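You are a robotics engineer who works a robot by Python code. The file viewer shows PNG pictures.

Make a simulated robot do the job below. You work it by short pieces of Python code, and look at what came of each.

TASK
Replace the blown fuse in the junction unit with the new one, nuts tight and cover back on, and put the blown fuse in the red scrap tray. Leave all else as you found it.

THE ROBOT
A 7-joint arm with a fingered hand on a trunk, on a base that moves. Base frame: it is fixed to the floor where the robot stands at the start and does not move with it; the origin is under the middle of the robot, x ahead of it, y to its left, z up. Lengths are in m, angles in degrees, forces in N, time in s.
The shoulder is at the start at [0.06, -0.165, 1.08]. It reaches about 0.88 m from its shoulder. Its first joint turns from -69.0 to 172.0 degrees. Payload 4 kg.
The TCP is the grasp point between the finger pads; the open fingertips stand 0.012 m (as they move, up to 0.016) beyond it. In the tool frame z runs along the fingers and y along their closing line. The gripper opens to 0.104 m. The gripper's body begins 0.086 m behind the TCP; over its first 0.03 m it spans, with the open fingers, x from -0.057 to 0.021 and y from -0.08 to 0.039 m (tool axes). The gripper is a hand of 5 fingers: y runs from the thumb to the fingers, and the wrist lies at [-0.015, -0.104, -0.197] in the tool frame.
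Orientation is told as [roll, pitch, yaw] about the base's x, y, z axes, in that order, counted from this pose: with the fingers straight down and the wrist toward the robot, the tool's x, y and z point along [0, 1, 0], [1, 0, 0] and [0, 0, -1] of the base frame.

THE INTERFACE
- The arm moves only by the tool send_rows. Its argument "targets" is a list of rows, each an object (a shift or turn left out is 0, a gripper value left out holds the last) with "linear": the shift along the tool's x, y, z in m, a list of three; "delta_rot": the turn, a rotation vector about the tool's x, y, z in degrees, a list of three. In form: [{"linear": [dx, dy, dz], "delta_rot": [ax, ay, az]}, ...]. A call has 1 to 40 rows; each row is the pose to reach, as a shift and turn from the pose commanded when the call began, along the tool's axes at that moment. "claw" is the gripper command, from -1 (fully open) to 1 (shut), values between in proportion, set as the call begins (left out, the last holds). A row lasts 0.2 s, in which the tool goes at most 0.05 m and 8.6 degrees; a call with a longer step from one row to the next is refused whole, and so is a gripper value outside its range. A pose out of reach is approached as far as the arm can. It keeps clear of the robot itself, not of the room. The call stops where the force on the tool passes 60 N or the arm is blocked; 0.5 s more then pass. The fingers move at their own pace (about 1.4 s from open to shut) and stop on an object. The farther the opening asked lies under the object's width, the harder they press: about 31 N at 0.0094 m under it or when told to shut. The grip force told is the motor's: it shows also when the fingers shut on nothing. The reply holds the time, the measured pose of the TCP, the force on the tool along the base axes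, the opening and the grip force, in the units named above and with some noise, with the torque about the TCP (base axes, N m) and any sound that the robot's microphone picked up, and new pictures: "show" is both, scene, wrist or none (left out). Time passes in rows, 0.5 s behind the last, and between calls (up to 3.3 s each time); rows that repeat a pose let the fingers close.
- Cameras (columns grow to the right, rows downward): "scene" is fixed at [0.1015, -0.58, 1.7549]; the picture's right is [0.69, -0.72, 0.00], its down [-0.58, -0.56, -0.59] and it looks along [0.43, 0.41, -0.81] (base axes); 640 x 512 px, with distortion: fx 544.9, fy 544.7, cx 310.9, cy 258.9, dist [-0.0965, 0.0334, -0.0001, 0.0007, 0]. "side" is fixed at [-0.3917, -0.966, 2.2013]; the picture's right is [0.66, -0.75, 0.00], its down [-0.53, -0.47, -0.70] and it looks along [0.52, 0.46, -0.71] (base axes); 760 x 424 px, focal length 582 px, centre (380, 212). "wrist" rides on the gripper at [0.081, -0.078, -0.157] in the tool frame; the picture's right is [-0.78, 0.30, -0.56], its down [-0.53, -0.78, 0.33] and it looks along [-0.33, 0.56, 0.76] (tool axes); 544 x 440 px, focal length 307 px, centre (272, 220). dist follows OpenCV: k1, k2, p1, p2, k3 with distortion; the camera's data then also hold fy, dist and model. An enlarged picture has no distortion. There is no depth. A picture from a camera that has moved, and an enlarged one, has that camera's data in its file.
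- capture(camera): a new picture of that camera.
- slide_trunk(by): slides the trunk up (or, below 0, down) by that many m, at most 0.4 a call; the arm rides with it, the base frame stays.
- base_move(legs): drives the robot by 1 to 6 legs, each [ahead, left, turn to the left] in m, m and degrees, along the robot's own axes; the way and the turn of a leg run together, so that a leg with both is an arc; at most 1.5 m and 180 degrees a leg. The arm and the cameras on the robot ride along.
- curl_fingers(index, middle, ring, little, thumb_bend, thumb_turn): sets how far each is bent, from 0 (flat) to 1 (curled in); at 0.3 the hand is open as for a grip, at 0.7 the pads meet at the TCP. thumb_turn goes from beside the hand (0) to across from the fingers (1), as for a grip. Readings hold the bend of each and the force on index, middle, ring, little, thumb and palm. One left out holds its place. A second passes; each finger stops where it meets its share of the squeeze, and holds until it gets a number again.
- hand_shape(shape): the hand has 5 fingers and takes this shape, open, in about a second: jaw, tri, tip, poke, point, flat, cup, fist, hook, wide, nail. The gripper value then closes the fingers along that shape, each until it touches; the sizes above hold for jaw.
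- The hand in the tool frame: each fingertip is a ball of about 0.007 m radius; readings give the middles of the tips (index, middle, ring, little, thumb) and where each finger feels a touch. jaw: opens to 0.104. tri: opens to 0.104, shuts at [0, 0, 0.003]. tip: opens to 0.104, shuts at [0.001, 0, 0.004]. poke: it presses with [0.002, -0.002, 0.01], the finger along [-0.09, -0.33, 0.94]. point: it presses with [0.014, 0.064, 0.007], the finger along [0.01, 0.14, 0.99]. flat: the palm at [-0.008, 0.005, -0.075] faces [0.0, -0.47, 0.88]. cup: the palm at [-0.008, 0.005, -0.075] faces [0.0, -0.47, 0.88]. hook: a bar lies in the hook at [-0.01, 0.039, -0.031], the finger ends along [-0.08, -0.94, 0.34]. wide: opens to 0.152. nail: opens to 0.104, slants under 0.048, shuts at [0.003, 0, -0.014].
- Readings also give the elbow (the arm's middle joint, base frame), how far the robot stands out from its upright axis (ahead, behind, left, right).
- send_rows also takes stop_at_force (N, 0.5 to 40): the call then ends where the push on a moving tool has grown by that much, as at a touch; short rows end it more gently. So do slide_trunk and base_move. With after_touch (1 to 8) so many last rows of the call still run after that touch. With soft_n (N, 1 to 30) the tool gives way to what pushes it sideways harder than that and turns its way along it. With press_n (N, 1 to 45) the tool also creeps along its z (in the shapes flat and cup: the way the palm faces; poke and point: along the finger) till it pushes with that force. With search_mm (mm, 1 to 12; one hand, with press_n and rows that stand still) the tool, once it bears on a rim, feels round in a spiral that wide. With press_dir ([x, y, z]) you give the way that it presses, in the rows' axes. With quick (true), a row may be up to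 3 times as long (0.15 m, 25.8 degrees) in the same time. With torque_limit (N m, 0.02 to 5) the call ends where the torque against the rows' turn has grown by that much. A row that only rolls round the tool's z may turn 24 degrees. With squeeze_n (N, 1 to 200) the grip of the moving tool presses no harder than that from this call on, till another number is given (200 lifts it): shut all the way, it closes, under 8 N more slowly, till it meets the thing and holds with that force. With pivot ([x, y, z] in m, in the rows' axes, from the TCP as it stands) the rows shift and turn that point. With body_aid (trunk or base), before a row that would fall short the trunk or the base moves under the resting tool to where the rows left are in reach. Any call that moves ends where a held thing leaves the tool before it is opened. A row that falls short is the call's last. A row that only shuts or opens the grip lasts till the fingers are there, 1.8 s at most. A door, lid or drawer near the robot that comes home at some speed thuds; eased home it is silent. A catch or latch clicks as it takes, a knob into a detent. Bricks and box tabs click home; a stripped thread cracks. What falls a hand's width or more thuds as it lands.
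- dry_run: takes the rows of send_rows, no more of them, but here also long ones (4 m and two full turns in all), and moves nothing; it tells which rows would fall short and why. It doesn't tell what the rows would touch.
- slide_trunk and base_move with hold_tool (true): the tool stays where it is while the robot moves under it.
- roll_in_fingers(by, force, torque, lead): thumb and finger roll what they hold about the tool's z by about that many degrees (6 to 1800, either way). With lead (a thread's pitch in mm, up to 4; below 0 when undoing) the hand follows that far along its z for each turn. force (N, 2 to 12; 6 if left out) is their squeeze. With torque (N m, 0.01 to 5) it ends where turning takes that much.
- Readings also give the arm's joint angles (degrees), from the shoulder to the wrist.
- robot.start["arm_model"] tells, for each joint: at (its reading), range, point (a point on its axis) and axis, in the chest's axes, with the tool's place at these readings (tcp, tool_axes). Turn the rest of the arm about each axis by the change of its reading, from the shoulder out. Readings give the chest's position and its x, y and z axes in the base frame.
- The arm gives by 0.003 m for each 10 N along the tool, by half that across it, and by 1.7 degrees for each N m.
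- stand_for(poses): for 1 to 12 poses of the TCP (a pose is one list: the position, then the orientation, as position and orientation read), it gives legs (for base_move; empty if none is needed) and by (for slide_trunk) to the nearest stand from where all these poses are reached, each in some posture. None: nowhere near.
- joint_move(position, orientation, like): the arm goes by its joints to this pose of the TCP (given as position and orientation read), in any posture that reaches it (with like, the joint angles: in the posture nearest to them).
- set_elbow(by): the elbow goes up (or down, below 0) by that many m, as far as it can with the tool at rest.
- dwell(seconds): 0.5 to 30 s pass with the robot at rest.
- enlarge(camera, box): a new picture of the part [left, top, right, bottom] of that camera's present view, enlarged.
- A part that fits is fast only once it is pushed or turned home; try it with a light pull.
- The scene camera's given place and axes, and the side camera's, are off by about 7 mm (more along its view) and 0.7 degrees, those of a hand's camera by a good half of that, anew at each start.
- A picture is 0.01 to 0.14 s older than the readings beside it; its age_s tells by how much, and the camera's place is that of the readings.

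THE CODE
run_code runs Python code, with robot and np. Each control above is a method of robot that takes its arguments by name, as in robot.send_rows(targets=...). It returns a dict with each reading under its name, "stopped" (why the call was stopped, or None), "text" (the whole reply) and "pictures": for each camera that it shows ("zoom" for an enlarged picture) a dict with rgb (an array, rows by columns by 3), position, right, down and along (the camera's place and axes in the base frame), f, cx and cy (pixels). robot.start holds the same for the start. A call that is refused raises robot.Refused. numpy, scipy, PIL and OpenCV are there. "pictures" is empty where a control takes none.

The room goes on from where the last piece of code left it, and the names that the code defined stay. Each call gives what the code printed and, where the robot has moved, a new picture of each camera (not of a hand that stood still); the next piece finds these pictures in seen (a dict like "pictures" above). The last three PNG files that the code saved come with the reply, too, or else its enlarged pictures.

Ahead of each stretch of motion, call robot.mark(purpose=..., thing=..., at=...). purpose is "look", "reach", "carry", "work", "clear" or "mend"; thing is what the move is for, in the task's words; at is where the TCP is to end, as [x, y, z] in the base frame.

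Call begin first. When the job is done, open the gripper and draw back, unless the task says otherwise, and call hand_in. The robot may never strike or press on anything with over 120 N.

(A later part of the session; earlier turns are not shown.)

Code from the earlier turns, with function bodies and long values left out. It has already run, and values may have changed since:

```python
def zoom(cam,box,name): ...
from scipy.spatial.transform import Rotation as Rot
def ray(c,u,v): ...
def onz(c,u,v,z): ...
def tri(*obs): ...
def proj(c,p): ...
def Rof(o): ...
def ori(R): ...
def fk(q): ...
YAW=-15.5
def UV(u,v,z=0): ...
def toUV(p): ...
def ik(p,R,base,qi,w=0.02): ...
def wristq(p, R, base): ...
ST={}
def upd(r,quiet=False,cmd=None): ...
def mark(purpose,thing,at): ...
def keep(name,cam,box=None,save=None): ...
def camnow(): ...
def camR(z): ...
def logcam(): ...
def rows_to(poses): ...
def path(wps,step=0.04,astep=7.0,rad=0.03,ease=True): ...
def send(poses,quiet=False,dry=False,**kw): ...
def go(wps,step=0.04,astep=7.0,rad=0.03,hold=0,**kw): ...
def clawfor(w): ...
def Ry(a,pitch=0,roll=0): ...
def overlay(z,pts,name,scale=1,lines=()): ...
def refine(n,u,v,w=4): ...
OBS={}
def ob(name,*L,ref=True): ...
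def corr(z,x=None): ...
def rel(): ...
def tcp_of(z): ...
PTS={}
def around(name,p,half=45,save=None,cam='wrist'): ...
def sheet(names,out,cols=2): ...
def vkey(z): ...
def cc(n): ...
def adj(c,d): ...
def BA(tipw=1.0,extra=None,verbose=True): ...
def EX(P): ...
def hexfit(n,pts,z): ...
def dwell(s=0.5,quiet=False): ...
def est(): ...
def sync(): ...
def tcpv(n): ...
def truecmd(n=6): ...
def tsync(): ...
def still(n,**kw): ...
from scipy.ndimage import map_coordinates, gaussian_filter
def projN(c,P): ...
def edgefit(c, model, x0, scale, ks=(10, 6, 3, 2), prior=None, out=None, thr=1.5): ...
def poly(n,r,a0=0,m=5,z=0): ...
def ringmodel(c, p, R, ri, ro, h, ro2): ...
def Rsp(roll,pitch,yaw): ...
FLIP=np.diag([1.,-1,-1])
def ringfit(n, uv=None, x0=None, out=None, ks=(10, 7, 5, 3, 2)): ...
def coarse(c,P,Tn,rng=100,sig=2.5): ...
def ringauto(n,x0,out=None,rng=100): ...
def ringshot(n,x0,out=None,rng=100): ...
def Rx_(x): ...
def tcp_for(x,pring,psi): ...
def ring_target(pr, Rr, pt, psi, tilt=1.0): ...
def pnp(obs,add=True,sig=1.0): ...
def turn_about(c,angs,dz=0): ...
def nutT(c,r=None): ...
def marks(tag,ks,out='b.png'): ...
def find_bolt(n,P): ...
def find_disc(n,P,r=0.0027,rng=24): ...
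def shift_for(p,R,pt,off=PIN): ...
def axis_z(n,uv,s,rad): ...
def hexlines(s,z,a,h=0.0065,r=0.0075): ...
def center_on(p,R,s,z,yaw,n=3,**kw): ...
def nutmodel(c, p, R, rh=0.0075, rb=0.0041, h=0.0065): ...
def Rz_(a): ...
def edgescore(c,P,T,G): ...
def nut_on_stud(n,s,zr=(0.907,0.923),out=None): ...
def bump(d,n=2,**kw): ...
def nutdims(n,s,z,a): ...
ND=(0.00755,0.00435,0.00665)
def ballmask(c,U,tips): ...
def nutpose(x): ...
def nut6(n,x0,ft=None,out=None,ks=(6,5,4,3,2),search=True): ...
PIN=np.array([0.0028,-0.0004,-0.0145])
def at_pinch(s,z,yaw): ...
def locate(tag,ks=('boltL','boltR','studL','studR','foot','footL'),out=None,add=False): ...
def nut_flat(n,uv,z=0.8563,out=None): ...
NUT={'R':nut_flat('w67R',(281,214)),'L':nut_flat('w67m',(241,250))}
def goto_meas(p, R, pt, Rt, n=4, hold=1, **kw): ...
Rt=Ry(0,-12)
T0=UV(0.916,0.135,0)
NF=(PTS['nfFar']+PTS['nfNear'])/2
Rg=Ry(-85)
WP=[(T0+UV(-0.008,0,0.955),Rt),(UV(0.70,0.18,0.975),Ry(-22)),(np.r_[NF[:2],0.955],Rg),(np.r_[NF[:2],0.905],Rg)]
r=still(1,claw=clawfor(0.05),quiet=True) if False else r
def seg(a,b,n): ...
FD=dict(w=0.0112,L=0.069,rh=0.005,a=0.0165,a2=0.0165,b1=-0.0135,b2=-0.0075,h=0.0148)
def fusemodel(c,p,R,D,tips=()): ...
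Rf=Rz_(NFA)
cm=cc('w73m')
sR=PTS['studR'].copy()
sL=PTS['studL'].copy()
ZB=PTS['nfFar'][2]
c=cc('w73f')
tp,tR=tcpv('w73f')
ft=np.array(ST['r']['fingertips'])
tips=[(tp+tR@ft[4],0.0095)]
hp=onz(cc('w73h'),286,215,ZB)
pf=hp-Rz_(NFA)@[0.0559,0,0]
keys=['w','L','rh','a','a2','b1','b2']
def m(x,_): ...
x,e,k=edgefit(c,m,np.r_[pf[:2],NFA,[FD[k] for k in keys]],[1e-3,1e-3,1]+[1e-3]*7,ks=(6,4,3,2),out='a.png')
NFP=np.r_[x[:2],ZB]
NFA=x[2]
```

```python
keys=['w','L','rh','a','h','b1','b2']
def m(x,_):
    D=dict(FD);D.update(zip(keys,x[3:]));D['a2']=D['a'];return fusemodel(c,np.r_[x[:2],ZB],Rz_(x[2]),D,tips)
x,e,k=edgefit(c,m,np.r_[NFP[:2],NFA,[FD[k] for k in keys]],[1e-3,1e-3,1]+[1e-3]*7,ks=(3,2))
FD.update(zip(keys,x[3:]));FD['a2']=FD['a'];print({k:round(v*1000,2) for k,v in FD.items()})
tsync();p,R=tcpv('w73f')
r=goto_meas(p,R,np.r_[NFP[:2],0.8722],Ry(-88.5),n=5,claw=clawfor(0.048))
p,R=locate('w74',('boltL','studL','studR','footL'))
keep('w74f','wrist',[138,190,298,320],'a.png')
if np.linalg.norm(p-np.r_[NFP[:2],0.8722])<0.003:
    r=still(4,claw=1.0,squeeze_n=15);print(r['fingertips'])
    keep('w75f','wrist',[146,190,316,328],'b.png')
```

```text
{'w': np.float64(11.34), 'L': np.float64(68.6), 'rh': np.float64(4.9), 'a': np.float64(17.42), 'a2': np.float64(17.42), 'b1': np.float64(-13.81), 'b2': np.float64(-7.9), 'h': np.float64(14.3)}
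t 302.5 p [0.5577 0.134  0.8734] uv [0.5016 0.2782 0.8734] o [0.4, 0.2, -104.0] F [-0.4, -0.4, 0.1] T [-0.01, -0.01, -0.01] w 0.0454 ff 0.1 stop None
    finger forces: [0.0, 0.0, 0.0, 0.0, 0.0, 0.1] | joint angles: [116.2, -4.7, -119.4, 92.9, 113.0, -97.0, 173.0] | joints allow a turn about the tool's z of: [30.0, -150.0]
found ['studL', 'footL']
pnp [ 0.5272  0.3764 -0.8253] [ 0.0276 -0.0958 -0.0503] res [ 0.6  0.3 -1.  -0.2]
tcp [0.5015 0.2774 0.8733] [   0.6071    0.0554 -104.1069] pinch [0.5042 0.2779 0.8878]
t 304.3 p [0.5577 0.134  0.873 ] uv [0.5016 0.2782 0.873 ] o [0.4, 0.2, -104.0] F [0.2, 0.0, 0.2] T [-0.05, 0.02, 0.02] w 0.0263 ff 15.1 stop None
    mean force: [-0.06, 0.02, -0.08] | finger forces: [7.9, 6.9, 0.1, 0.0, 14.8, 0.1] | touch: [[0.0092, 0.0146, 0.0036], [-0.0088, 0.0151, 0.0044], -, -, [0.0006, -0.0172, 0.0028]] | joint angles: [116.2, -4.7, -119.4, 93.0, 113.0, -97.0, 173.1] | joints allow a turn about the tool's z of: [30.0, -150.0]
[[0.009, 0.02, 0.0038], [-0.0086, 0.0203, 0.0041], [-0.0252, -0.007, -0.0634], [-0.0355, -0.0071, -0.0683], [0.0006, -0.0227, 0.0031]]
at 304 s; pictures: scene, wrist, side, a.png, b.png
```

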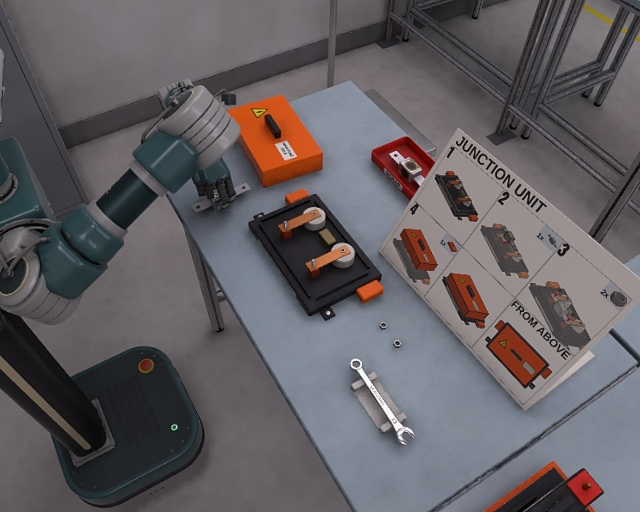

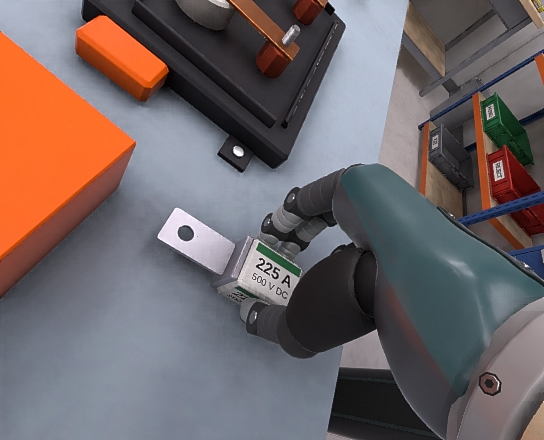

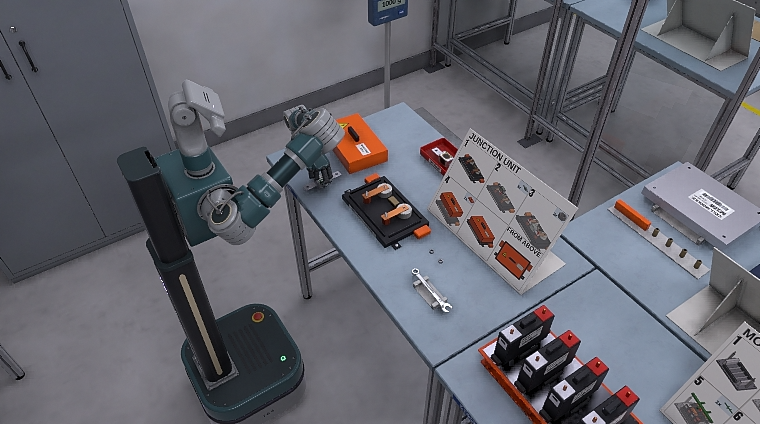

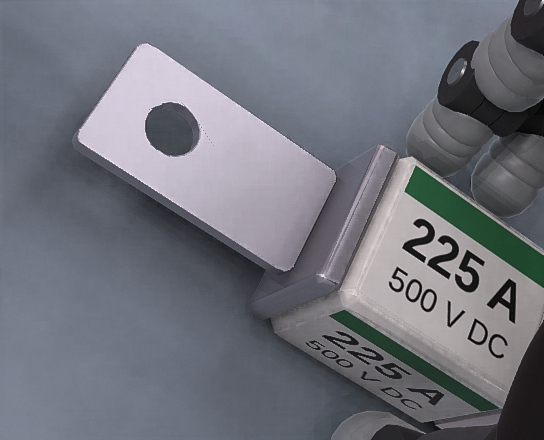

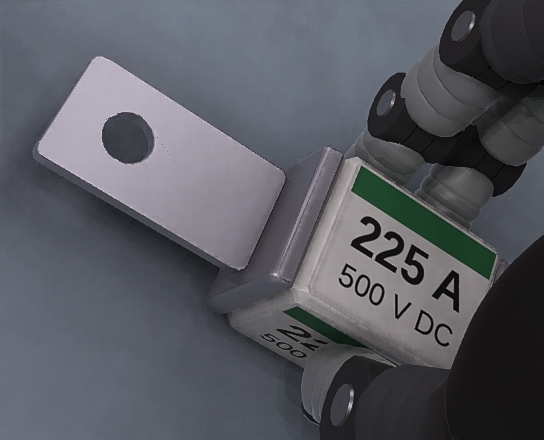

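```python
def fusefit(n,x0,out=None,ks=(10,7,5,3,2),rng=30):
    c=cc(n);tp,tR=tcpv(n);ft=np.array(ST['r']['fingertips']);tips=[(tp+tR@ft[4],0.0095)]
    def pose(x): return tp+tR@x[:3],tR@Rot.from_euler('xyz',x[3:],degrees=True).as_matrix()@FLIP
    m=lambda x,_: fusemodel(c,*pose(x),FD,tips)
    x0=np.array(x0,float);P,T,v=m(x0,0);d=coarse(c,P[v],T[v],rng);Pm=P.mean(0);dist=(Pm-c['position'])@c['along']
    x0[:3]+=tR.T@(c['right']*d[0]+c['down']*d[1])*dist/c['f']
    x,e,k=edgefit(c,m,x0,[1e-3]*3+[1,1,1],ks=ks,out=out);p,R=pose(x)
    print(n,'tool',x[:3]*1000,'rpy',x[3:],'err',e,k,'| holes',toUV(p+R@[0.0559,0,0]),toUV(p-R@[0.0559,0,0]),'tilt/yaw',Rot.from_matrix(Rot.from_euler('z',-YAW-90,degrees=True).as_matrix()@R).as_euler('xyz',degrees=True))
    return x,p,R
XFu,pf,Rf=fusefit('w75f',[0,-0.001,0.004,0,0,0])
FC=(sL+sR)/2
pt,Rt=tcp_for(XFu,np.r_[FC[:2],0.925],0)
mark('carry','new fuse',pt-[0,0,0.022])
p0=ST['cp'].copy()
r=go([(p0+[0,0,0.07],ST['cR']),((p0+pt)*[0.5,0.5,0]+[0,0,0.965],Ry(-42)),(pt+[0,0,0.022],Rt),(pt,Rt)],step=0.035,rad=0.02,hold=2)
p,R=locate('w76',('boltL','boltR','footL'),out='c.png')
keep('w76f','wrist',[146,190,316,328]);XFu,pf,Rf=fusefit('w76f',XFu,'a.png')
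around('s76',sR,53,'b.png',cam='scene')
```

```text
w75f tool [ 0.1416 -1.6926  4.0727] rpy [ 0.0876 -0.3939  0.8406] err 0.02 168 | holes [0.5569 0.279  0.8699] [0.4451 0.2778 0.8697] tilt/yaw [  0.0853  -0.0984 -89.3828]
t 308.6 p [ 0.5665 -0.1046  0.929 ] uv [0.5738 0.0506 0.929 ] o [0.4, -0.2, -14.7] F [-1.5, 0.3, -2.3] T [0.03, -0.01, 0.01] w 0.0257 ff 14.5 stop None
    mean force: [-0.31, -0.17, -1.78] | finger forces: [7.7, 6.9, 0.1, 0.1, 14.7, 0.0] | touch: [[0.0092, 0.0152, 0.0041], [-0.0092, 0.0145, 0.0044], -, -, [-0.0004, -0.0166, 0.003]] | joint angles: [122.5, 59.0, -119.6, 123.4, 67.9, -63.5, 69.9] | joints allow a turn about the tool's z of: [120.0, -210.0]
found ['boltL', 'boltR']
pnp [-0.998  -0.1522  0.3114] [-0.0311  0.0285 -0.0313] res [-0.2 -0.1  0.4  0.3]
tcp [0.5736 0.0515 0.9293] [  0.3503  -0.2198 -14.671 ] pinch [0.5731 0.0542 0.9439]
w76f tool [ 0.2124 -1.4698  4.2343] rpy [ 0.0743 -0.7501  0.9977] err 0.03 168 | holes [0.5723 0.1076 0.9247] [ 0.5719 -0.0042  0.9255] tilt/yaw [-0.1393  0.3961 -0.1702]
at 309 s; pictures: scene, wrist, side, c.png, a.png, b.png
```

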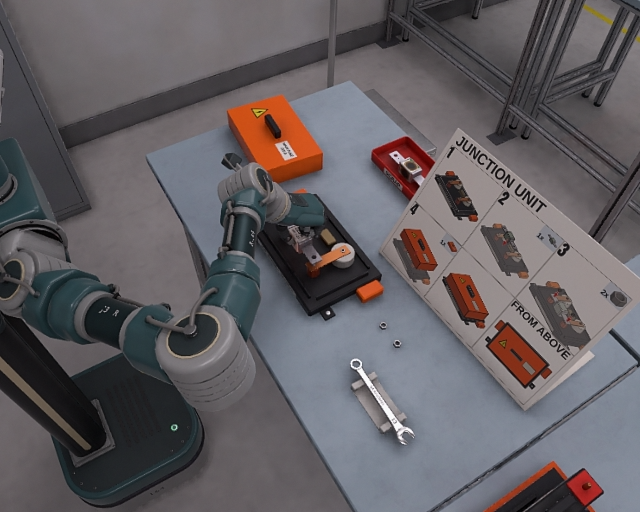

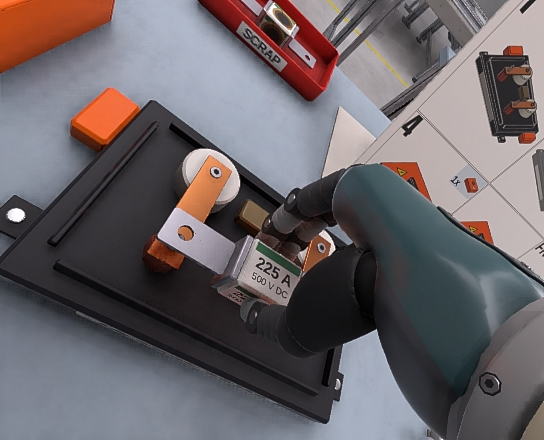

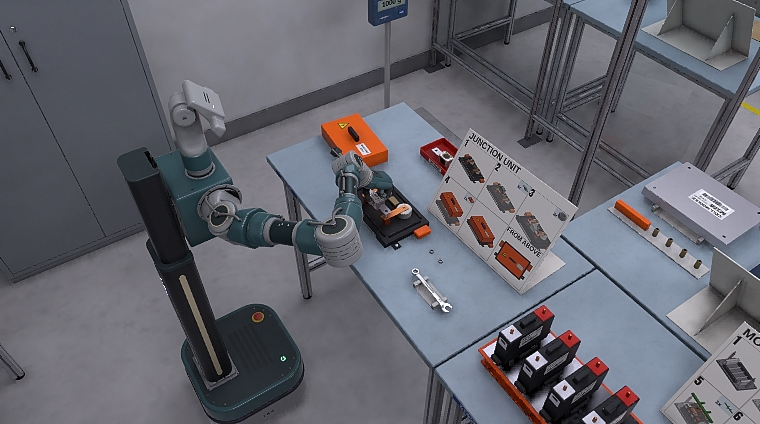

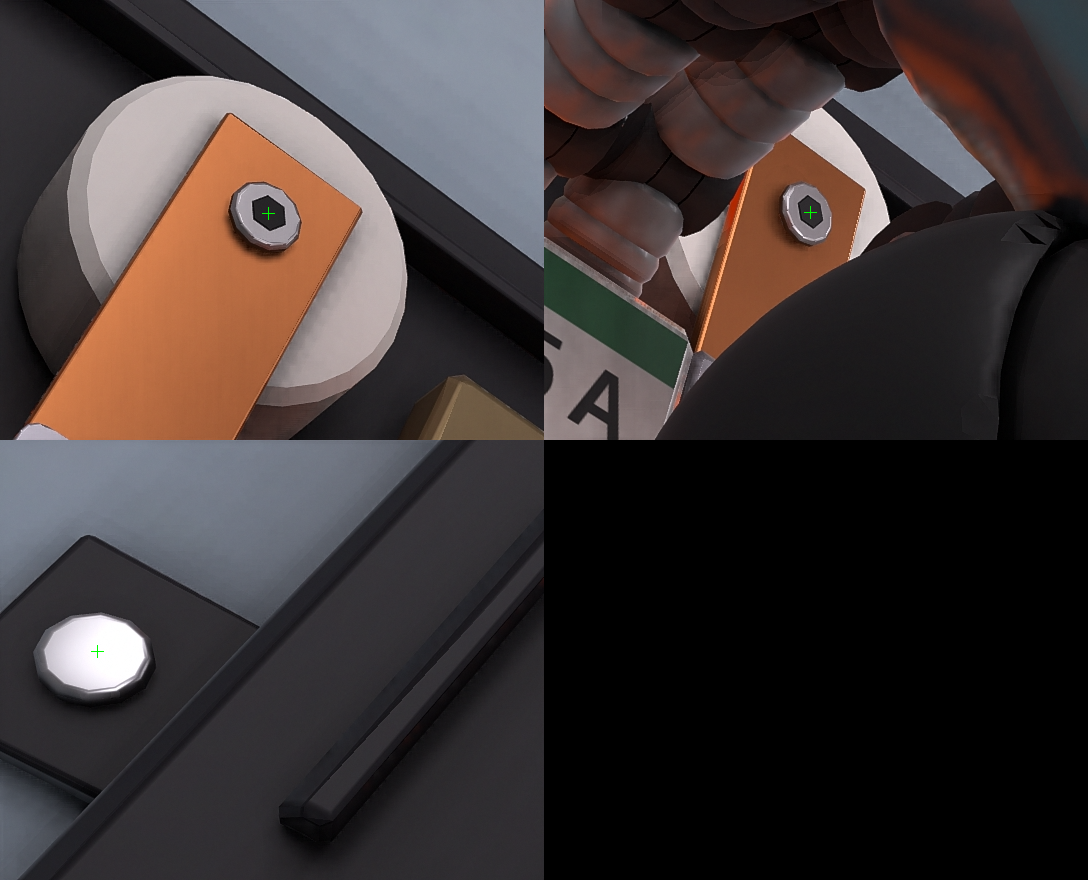

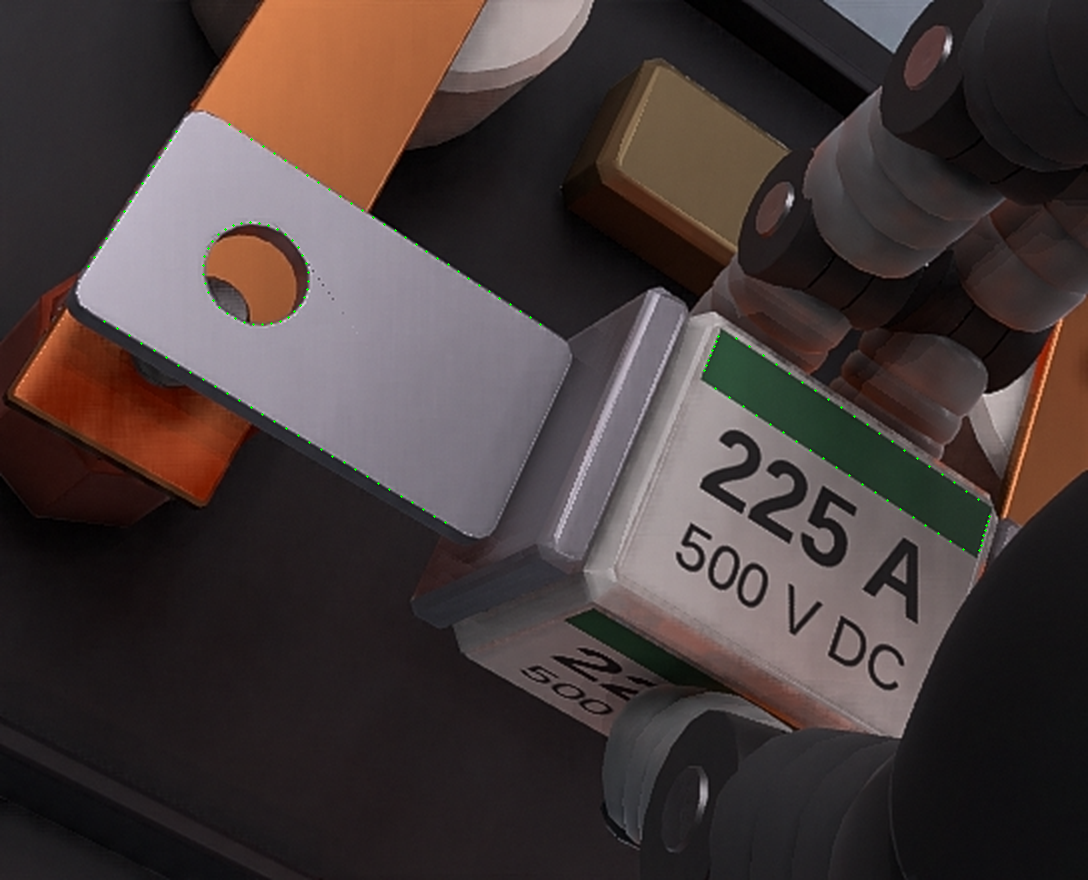

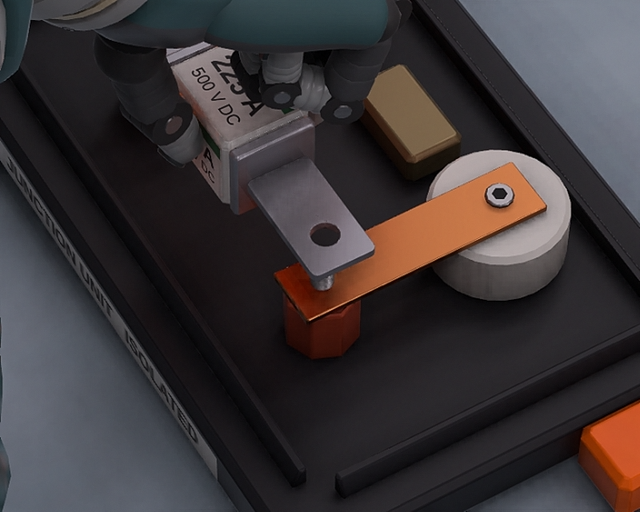

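```python
print(proj(cc('s76'),pf-Rf@[0.0559,0,0]),toUV(onz(cc('s76'),325,235,0.9255)))
tsync()
p,R=ring_target(pf,Rf,np.r_[FC[:2],0.9005],0.05,0.7)
p0=ST['cp'].copy();p1=np.r_[p[:2],p0[2]-0.004]
r=send([(p1,R)]+[(p1+(p-p1)*t,R) for t in np.arange(1,8)/7],stop_at_force=4)
p,R=locate('w77',('boltL','boltR','studL'))
keep('w77f','wrist',[146,190,316,328]);XFu,pf,Rf=fusefit('w77f',XFu,'a.png')
around('s77',sR,53,'b.png',cam='scene')
```

```text
[322.8898 233.611 ] [ 0.5722 -0.0051  0.9255]
t 311.1 p [ 0.5666 -0.105   0.9072] uv [0.5741 0.0502 0.9072] o [0.5, -0.1, -14.2] F [0.6, 0.8, -0.3] T [0.03, 0.0, -0.01] w 0.0259 ff 14.8 stop stopped in row 8: the force on the tool changed by as much as was asked; the commanded pose now lies on the row's line, as far along as the tool got
    finger forces: [8.1, 7.1, 0.0, 0.0, 15.1, 0.0] | touch: [[0.0092, 0.0147, 0.0036], [-0.0093, 0.0145, 0.0048], -, -, [0.0003, -0.0169, 0.0032]] | joint angles: [119.6, 59.5, -120.3, 123.8, 64.3, -61.7, 71.1] | joints allow a turn about the tool's z of: [120.0, -220.0] | stopped in row 8: the force on the tool changed by as much as was asked; the commanded pose now lies on the row's line, as far along as the tool got
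found ['boltL', 'boltR', 'studL']
pnp [-0.6028  0.7202  0.2243] [ 0.0144 -0.007   0.028 ] res [-0.  -0.6  0.1  0.  -0.1  0.5]
tcp [0.573  0.0505 0.9075] [  0.4882  -0.0523 -14.1167] pinch [0.5725 0.0532 0.922 ]
w77f tool [ 0.394  -1.5332  4.0938] rpy [-0.0163 -0.2129  1.0335] err 0.01 162 | holes [0.5711 0.1068 0.9037] [ 0.5718 -0.005   0.9032] tilt/yaw [-0.0597 -0.2762  0.3501]
at 311 s; pictures: scene, wrist, side, a.png, b.png
```

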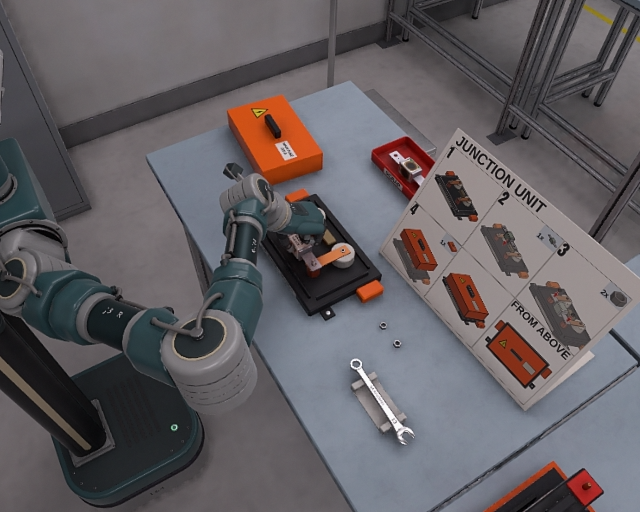

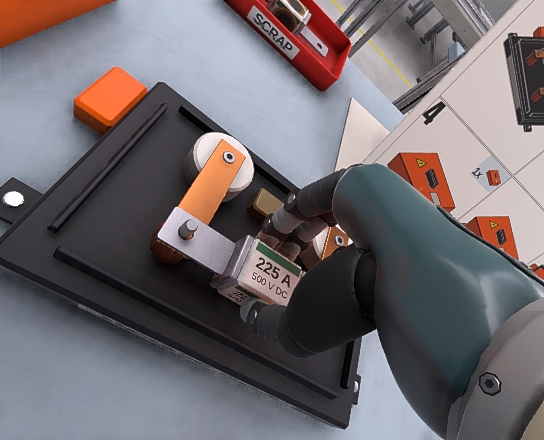

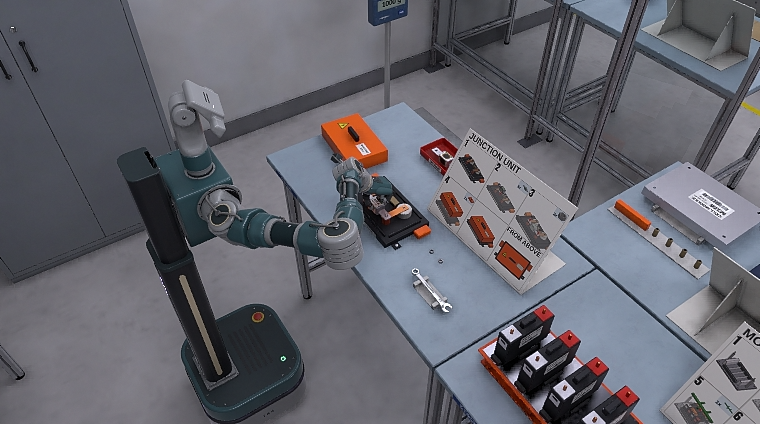

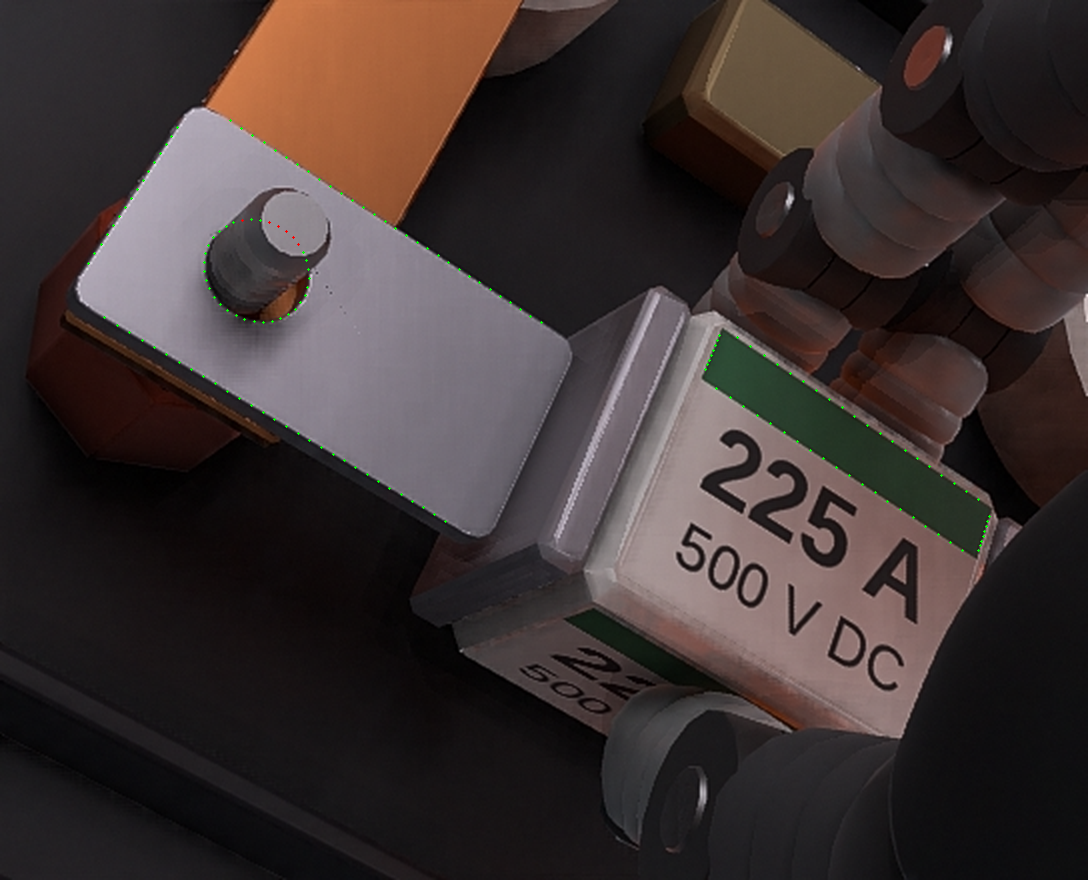

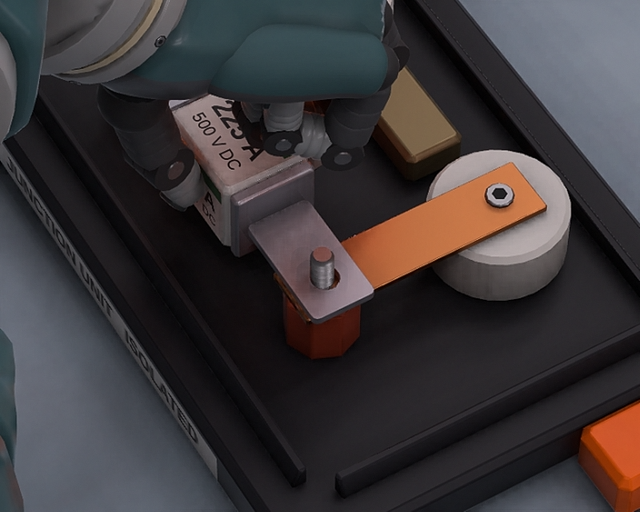

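```python
mark('clear','new fuse',ST['cp']+[0,0,0.04])
tsync();r=still(2,claw=clawfor(0.044))
nR=UV(0.6315,-0.1665,0.8563)
mark('reach','right nut',at_pinch(nR,0.8575,6)[0])
p0=ST['cp'].copy()
r=go([(p0+[0,0,0.045],ST['cR']),(UV(0.61,-0.10,0.945),Ry(4)),at_pinch(nR,0.91,6)],step=0.035,rad=0.02)
keep('s78','scene',[255,195,385,299],'b.png')
cmd=(ST['cp'],ST['cR']);r=upd(robot.hand_shape(shape='nail'),True,cmd=cmd)
r=go([at_pinch(nR,0.874,6)],step=0.008,hold=2,claw=clawfor(0.024));print(r['fingertips'])
around('w78n',nR,46);NUT['R']=nut_flat('w78n',proj(cc('w78n'),nR),out='a.png')
p,R=tcpv('w78n');print(toUV(p+R@PIN))
```

```text
t 312.9 p [ 0.5665 -0.1049  0.907 ] uv [0.5739 0.0503 0.907 ] o [0.5, -0.1, -14.2] F [-0.4, -1.3, -2.0] T [-0.01, -0.02, -0.04] w 0.043 ff 0.0 stop None
    mean force: [-0.09, 0.24, 0.45] | finger forces: [0.0, 0.0, 0.0, 0.1, 0.0, 0.1] | joint angles: [119.5, 59.4, -120.3, 123.8, 64.2, -61.8, 71.2] | joints allow a turn about the tool's z of: [120.0, -220.0]
t 316.0 p [ 0.5636 -0.3317  0.8958] uv [ 0.6317 -0.169   0.8958] o [0.0, -0.1, -9.6] F [-0.4, -0.5, -0.1] T [0.03, 0.0, 0.0] w 0.0428 ff 0.0 stop None
    finger forces: [0.0, 0.0, 0.0, 0.0, 0.0, 0.0] | joint angles: [118.9, 75.6, -122.5, 95.0, 87.0, -48.8, 15.4] | joints allow a turn about the tool's z of: [180.0, -120.0]
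t 319.0 p [ 0.5637 -0.3324  0.8595] uv [ 0.632  -0.1697  0.8595] o [0.0, 0.0, -9.6] F [-0.1, -0.8, 0.8] T [-0.02, 0.02, -0.01] w 0.0252 ff 0.0 stop None
    mean force: [0.11, 0.0, 0.19] | finger forces: [0.0, 0.0, 0.0, 0.0, 0.0, 0.0] | joint angles: [114.6, 75.5, -123.3, 95.1, 84.7, -44.1, 17.0] | joints allow a turn about the tool's z of: [190.0, -120.0]
[[0.0027, 0.017, -0.0151], [-0.009, -0.0047, -0.0481], [-0.0253, -0.0075, -0.0562], [-0.0361, -0.0082, -0.0629], [0.0027, -0.0203, -0.0155]]
w78n [ 0.6323 -0.1656  0.8563] angle 37.3 0.32 108
[ 0.6315 -0.1661  0.8744]
at 319 s; pictures: scene, wrist, side, b.png, a.png
```

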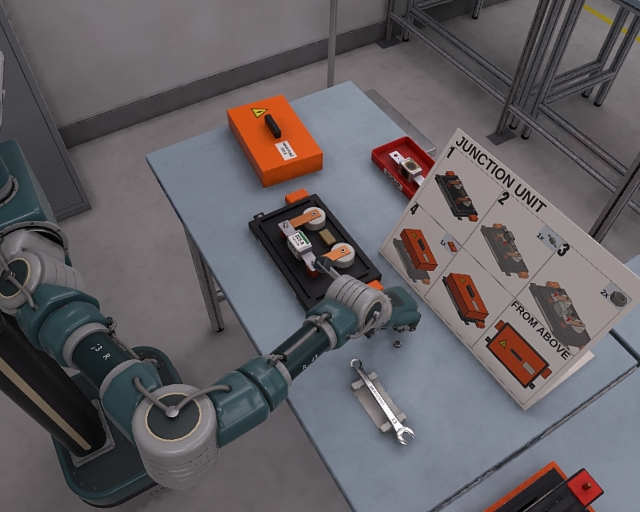

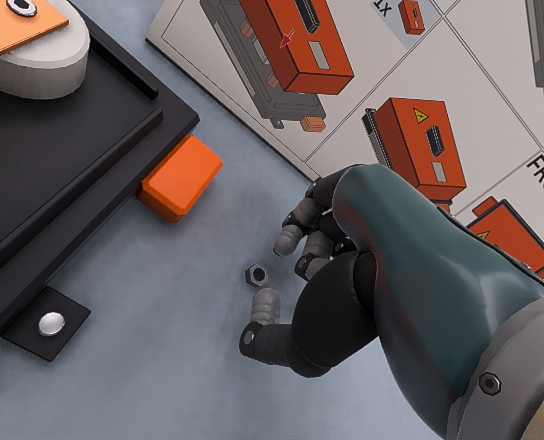

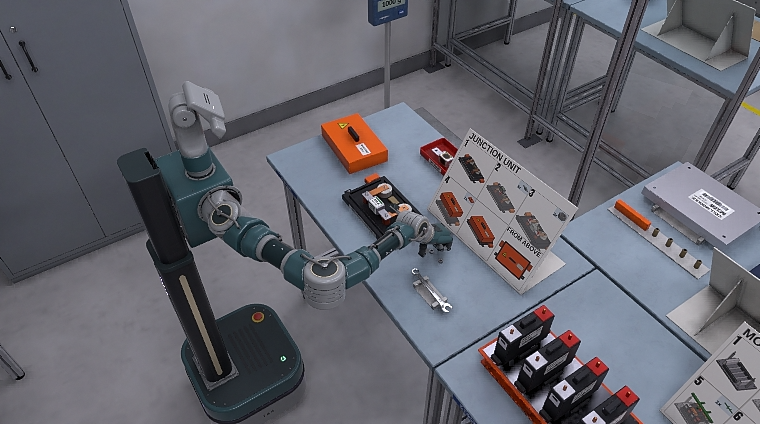

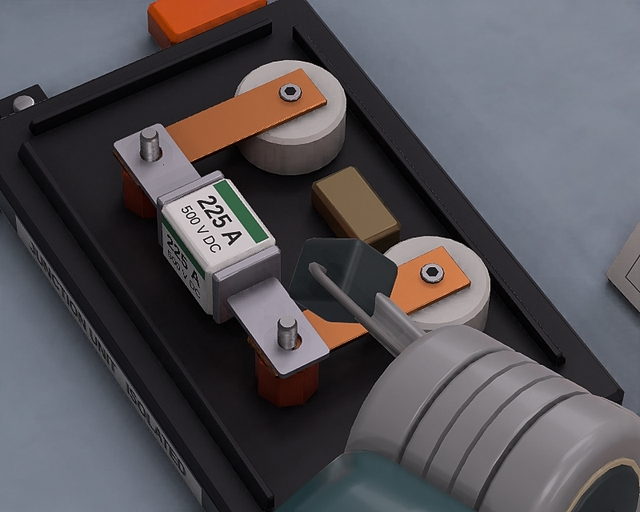

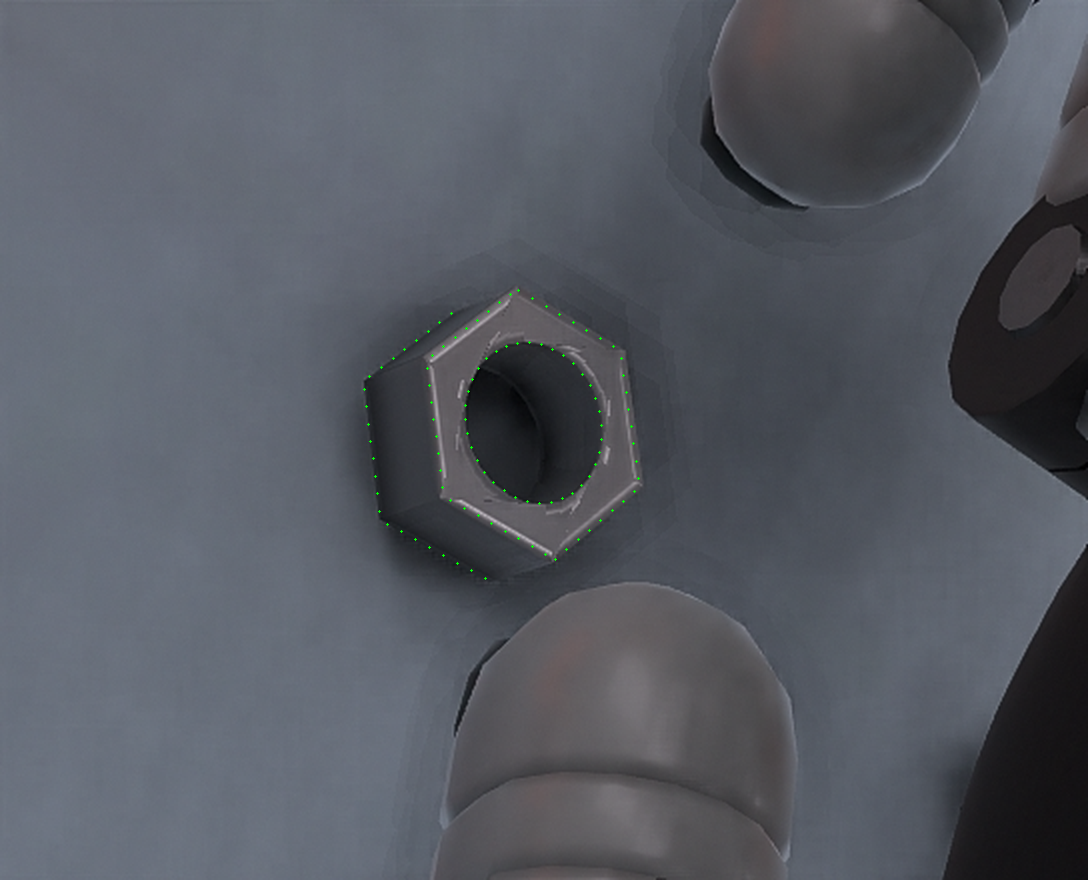

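```python
tsync()
r=center_on(p,R,NUT['R'][0],0.8545,6.5,n=6,stop_at_force=2.0)
keep('w79m','wrist',[226,220,336,309]);p,R=tcpv('w79m');q,a=nut_flat('w79m',proj(cc('w79m'),NUT['R'][0]),out='a.png');print('nut in tool',R.T@(q-p))
if r['stopped'] and np.linalg.norm((R.T@(q-p)-PIN)[:2])<0.0018:
    tsync();r=still(2,claw=1.0,squeeze_n=5,press_n=3);print(r['fingertips'])
    keep('w80m','wrist',[226,220,336,309],'b.png')
```

```text
t 321.0 p [ 0.5646 -0.3306  0.8437] uv [ 0.6324 -0.1677  0.8437] o [0.3, 0.2, -9.1] F [-0.2, -0.2, 1.4] T [0.01, -0.01, 0.01] w 0.0243 ff 0.1 stop stopped in row 7: the force on the tool changed by as much as was asked; the commanded pose now lies on the row's line, as far along as the tool got
    finger forces: [1.2, 0.1, 0.0, 0.0, 0.0, 0.0] | touch: [[0.0054, 0.0146, -0.0071], -, -, -, -] | joint angles: [112.1, 74.8, -123.4, 94.0, 85.3, -41.8, 16.1] | joints allow a turn about the tool's z of: [190.0, -120.0] | stopped in row 7: the force on the tool changed by as much as was asked; the commanded pose now lies on the row's line, as far along as the tool got
w79m [ 0.6318 -0.1658  0.8563] angle 36.9 0.25 107
nut in tool [ 0.0026 -0.0005 -0.013 ]
t 322.7 p [ 0.5644 -0.3305  0.8438] uv [ 0.6322 -0.1677  0.8438] o [0.3, 0.2, -9.1] F [-0.2, 0.1, 2.5] T [0.02, -0.03, 0.0] w 0.0078 ff 5.0 stop None
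    mean force: [0.25, -0.47, 2.48] | finger forces: [6.8, 0.0, 0.0, 0.0, 5.6, 0.1] | touch: [[0.0028, 0.0066, -0.0094], -, -, -, [0.0032, -0.0078, -0.0122]] | joint angles: [112.1, 74.9, -123.3, 94.1, 85.3, -41.8, 16.1] | joints allow a turn about the tool's z of: [190.0, -120.0]
[[0.0022, 0.0092, -0.0136], [-0.0093, -0.0043, -0.0535], [-0.0244, -0.0069, -0.0606], [-0.0353, -0.0069, -0.0673], [0.0036, -0.0142, -0.0151]]
at 323 s; pictures: scene, wrist, side, a.png, b.png
```

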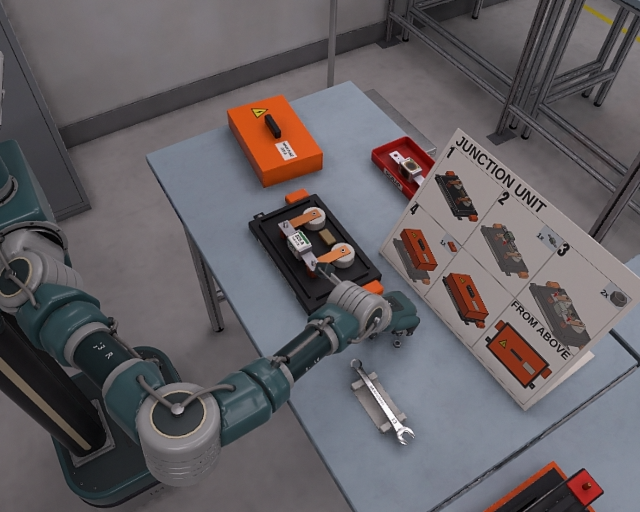

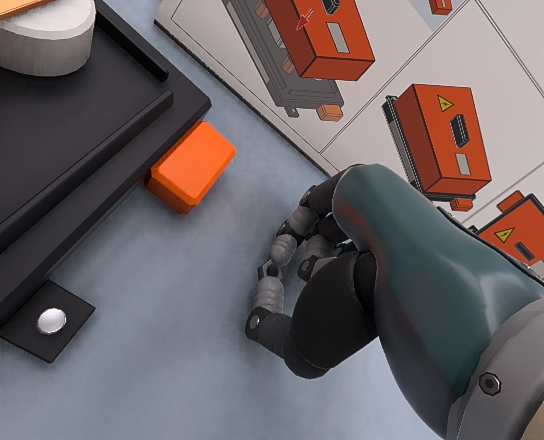

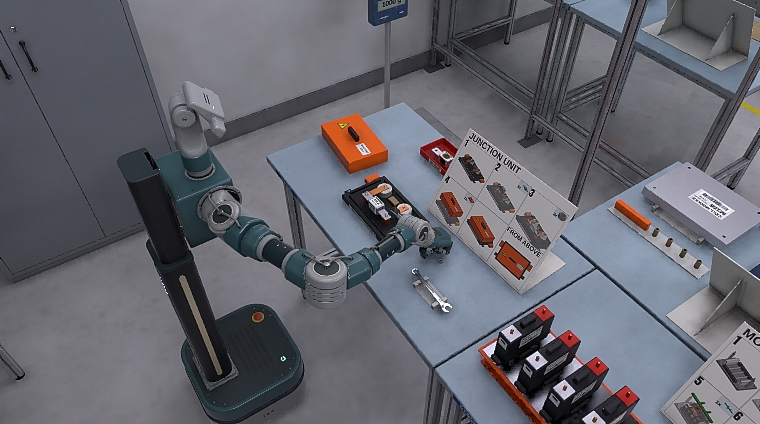

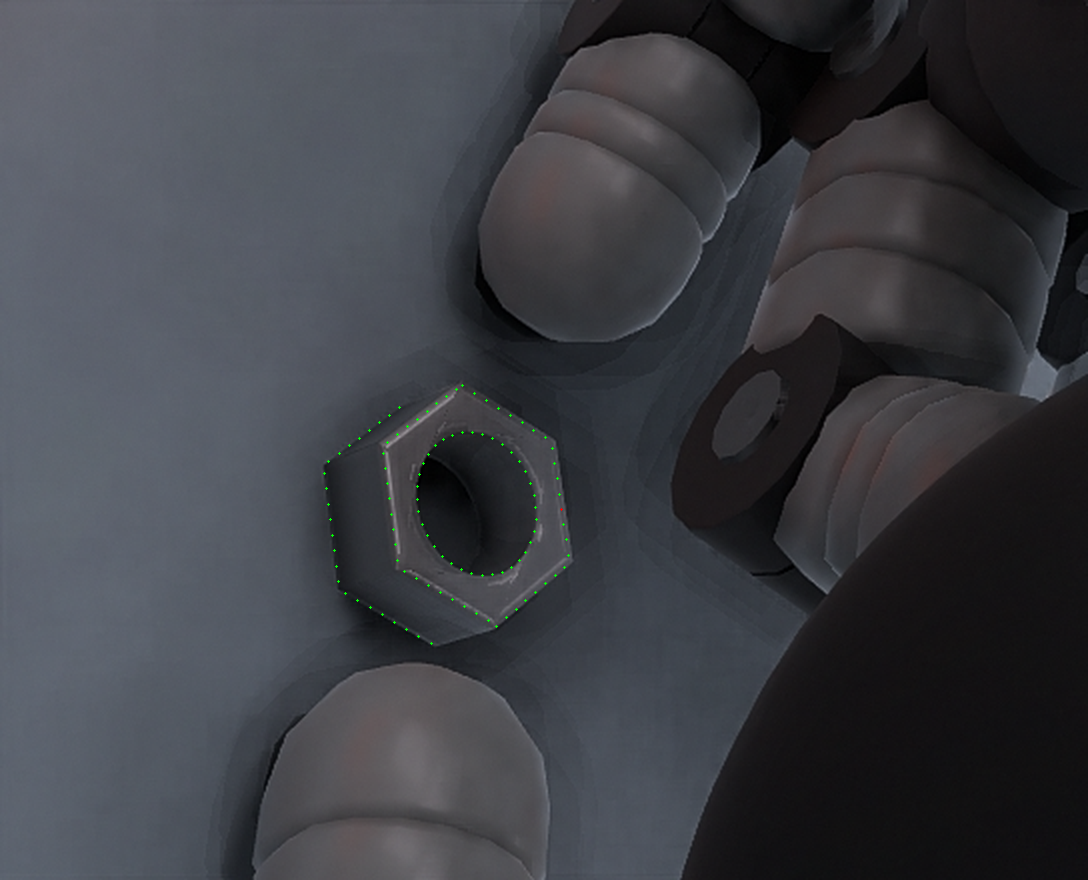

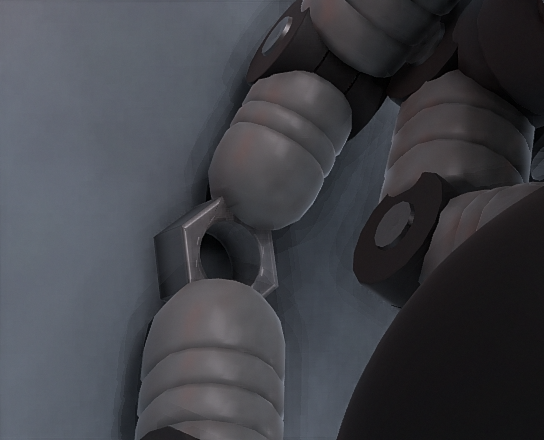

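```python
mark('carry','right nut',at_pinch(sR,0.915,6)[0])
tsync();p0=ST['cp'].copy()
r=send([(p0+[0,0,dz],ST['cR']) for dz in (0.004,0.012,0.02,0.028,0.034)]);print(r['fingertips'])
def nuthand(n,x0,out=None,ks=(6,5,4,3,2),zsig=0.0006):
    # x: top centre in the tool frame, rpy in the tool frame
    c=cc(n);tp,tR=tcpv(n);ft=np.array(ST['r']['fingertips']);tips=[(tp+tR@ft[4],0.0088)]
    def pose(x): return tp+tR@x[:3],tR@Rot.from_euler('xyz',x[3:],degrees=True).as_matrix()@FLIP
    def m(x,_):
        P,T,v=nutmodel(c,*pose(x),*ND);U=projN(c,P);v=v&ballmask(c,U,tips)&ballmask(c,U,[(tp+tR@ft[0],0.0058)]);return P,T,v
    G=[np.gradient(gaussian_filter(c['rgb'][...,k].astype(float),1.8)) for k in range(3)];x0=np.array(x0,float);cands=[]
    for dx in np.arange(-0.002,0.0021,0.0005):
      for dy in np.arange(-0.002,0.0021,0.0005):
        for rx in (-8,0,8):
          for ry in (-8,0,8):
            x=x0+[dx,dy,0,rx,ry,0];P,T,v=m(x,0);cands.append((edgescore(c,P[v],T[v],G),x))
    cands.sort(key=lambda t:-t[0]);best=None
    for sc,xs in cands[:4]:
        x,e,k=edgefit(c,m,xs,[1e-3]*3+[1,1,1],ks=ks,prior=lambda y:np.full(12,(y[2]-x0[2])/zsig/3.5));P,T,v=m(x,0);s=edgescore(c,P[v],T[v],G)
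        if best is None or s>best[0]: best=(s,x)
    x,e,k=edgefit(c,m,best[1],[1e-3]*3+[1,1,1],ks=(2,),out=out,prior=lambda y:np.full(12,(y[2]-x0[2])/zsig/3.5));p,R=pose(x)
    print(n,'tool',x[:3]*1000,'rpy',x[3:],e,k,'| bottom',toUV(p-R@[0,0,0.00665]),'axis',toUV(R[:,2]));return x,p,R
keep('w81m','wrist',[226,226,318,301])
XN,pn,Rn=nuthand('w81m',[0.0028,-0.0015,-0.0132,0,0,0],'a.png')
```

```text
t 324.1 p [ 0.5656 -0.3316  0.875 ] uv [ 0.6336 -0.1684  0.875 ] o [0.3, 0.3, -9.1] F [-0.2, -0.4, 0.2] T [0.0, 0.03, -0.02] w 0.0076 ff 4.9 stop None
    finger forces: [4.8, 0.1, 0.0, 0.0, 4.6, 0.0] | touch: [[0.0023, 0.0045, -0.0093], -, -, -, [0.003, -0.0081, -0.011]] | joint angles: [114.7, 75.4, -120.7, 94.4, 86.8, -46.9, 14.9] | joints allow a turn about the tool's z of: [180.0, -120.0]
[[0.0031, 0.0104, -0.0133], [-0.0093, -0.0026, -0.0566], [-0.0252, -0.0066, -0.0625], [-0.0362, -0.0073, -0.0689], [0.0031, -0.0131, -0.0159]]
w81m tool [  3.7454  -1.6112 -12.9362] rpy [-1.2617 -1.7913  0.7008] 0.26 65 | bottom [ 0.6302 -0.1649  0.8825] axis [-0.0181  0.022   0.9996]
at 324 s; pictures: scene, wrist, side, a.png
```

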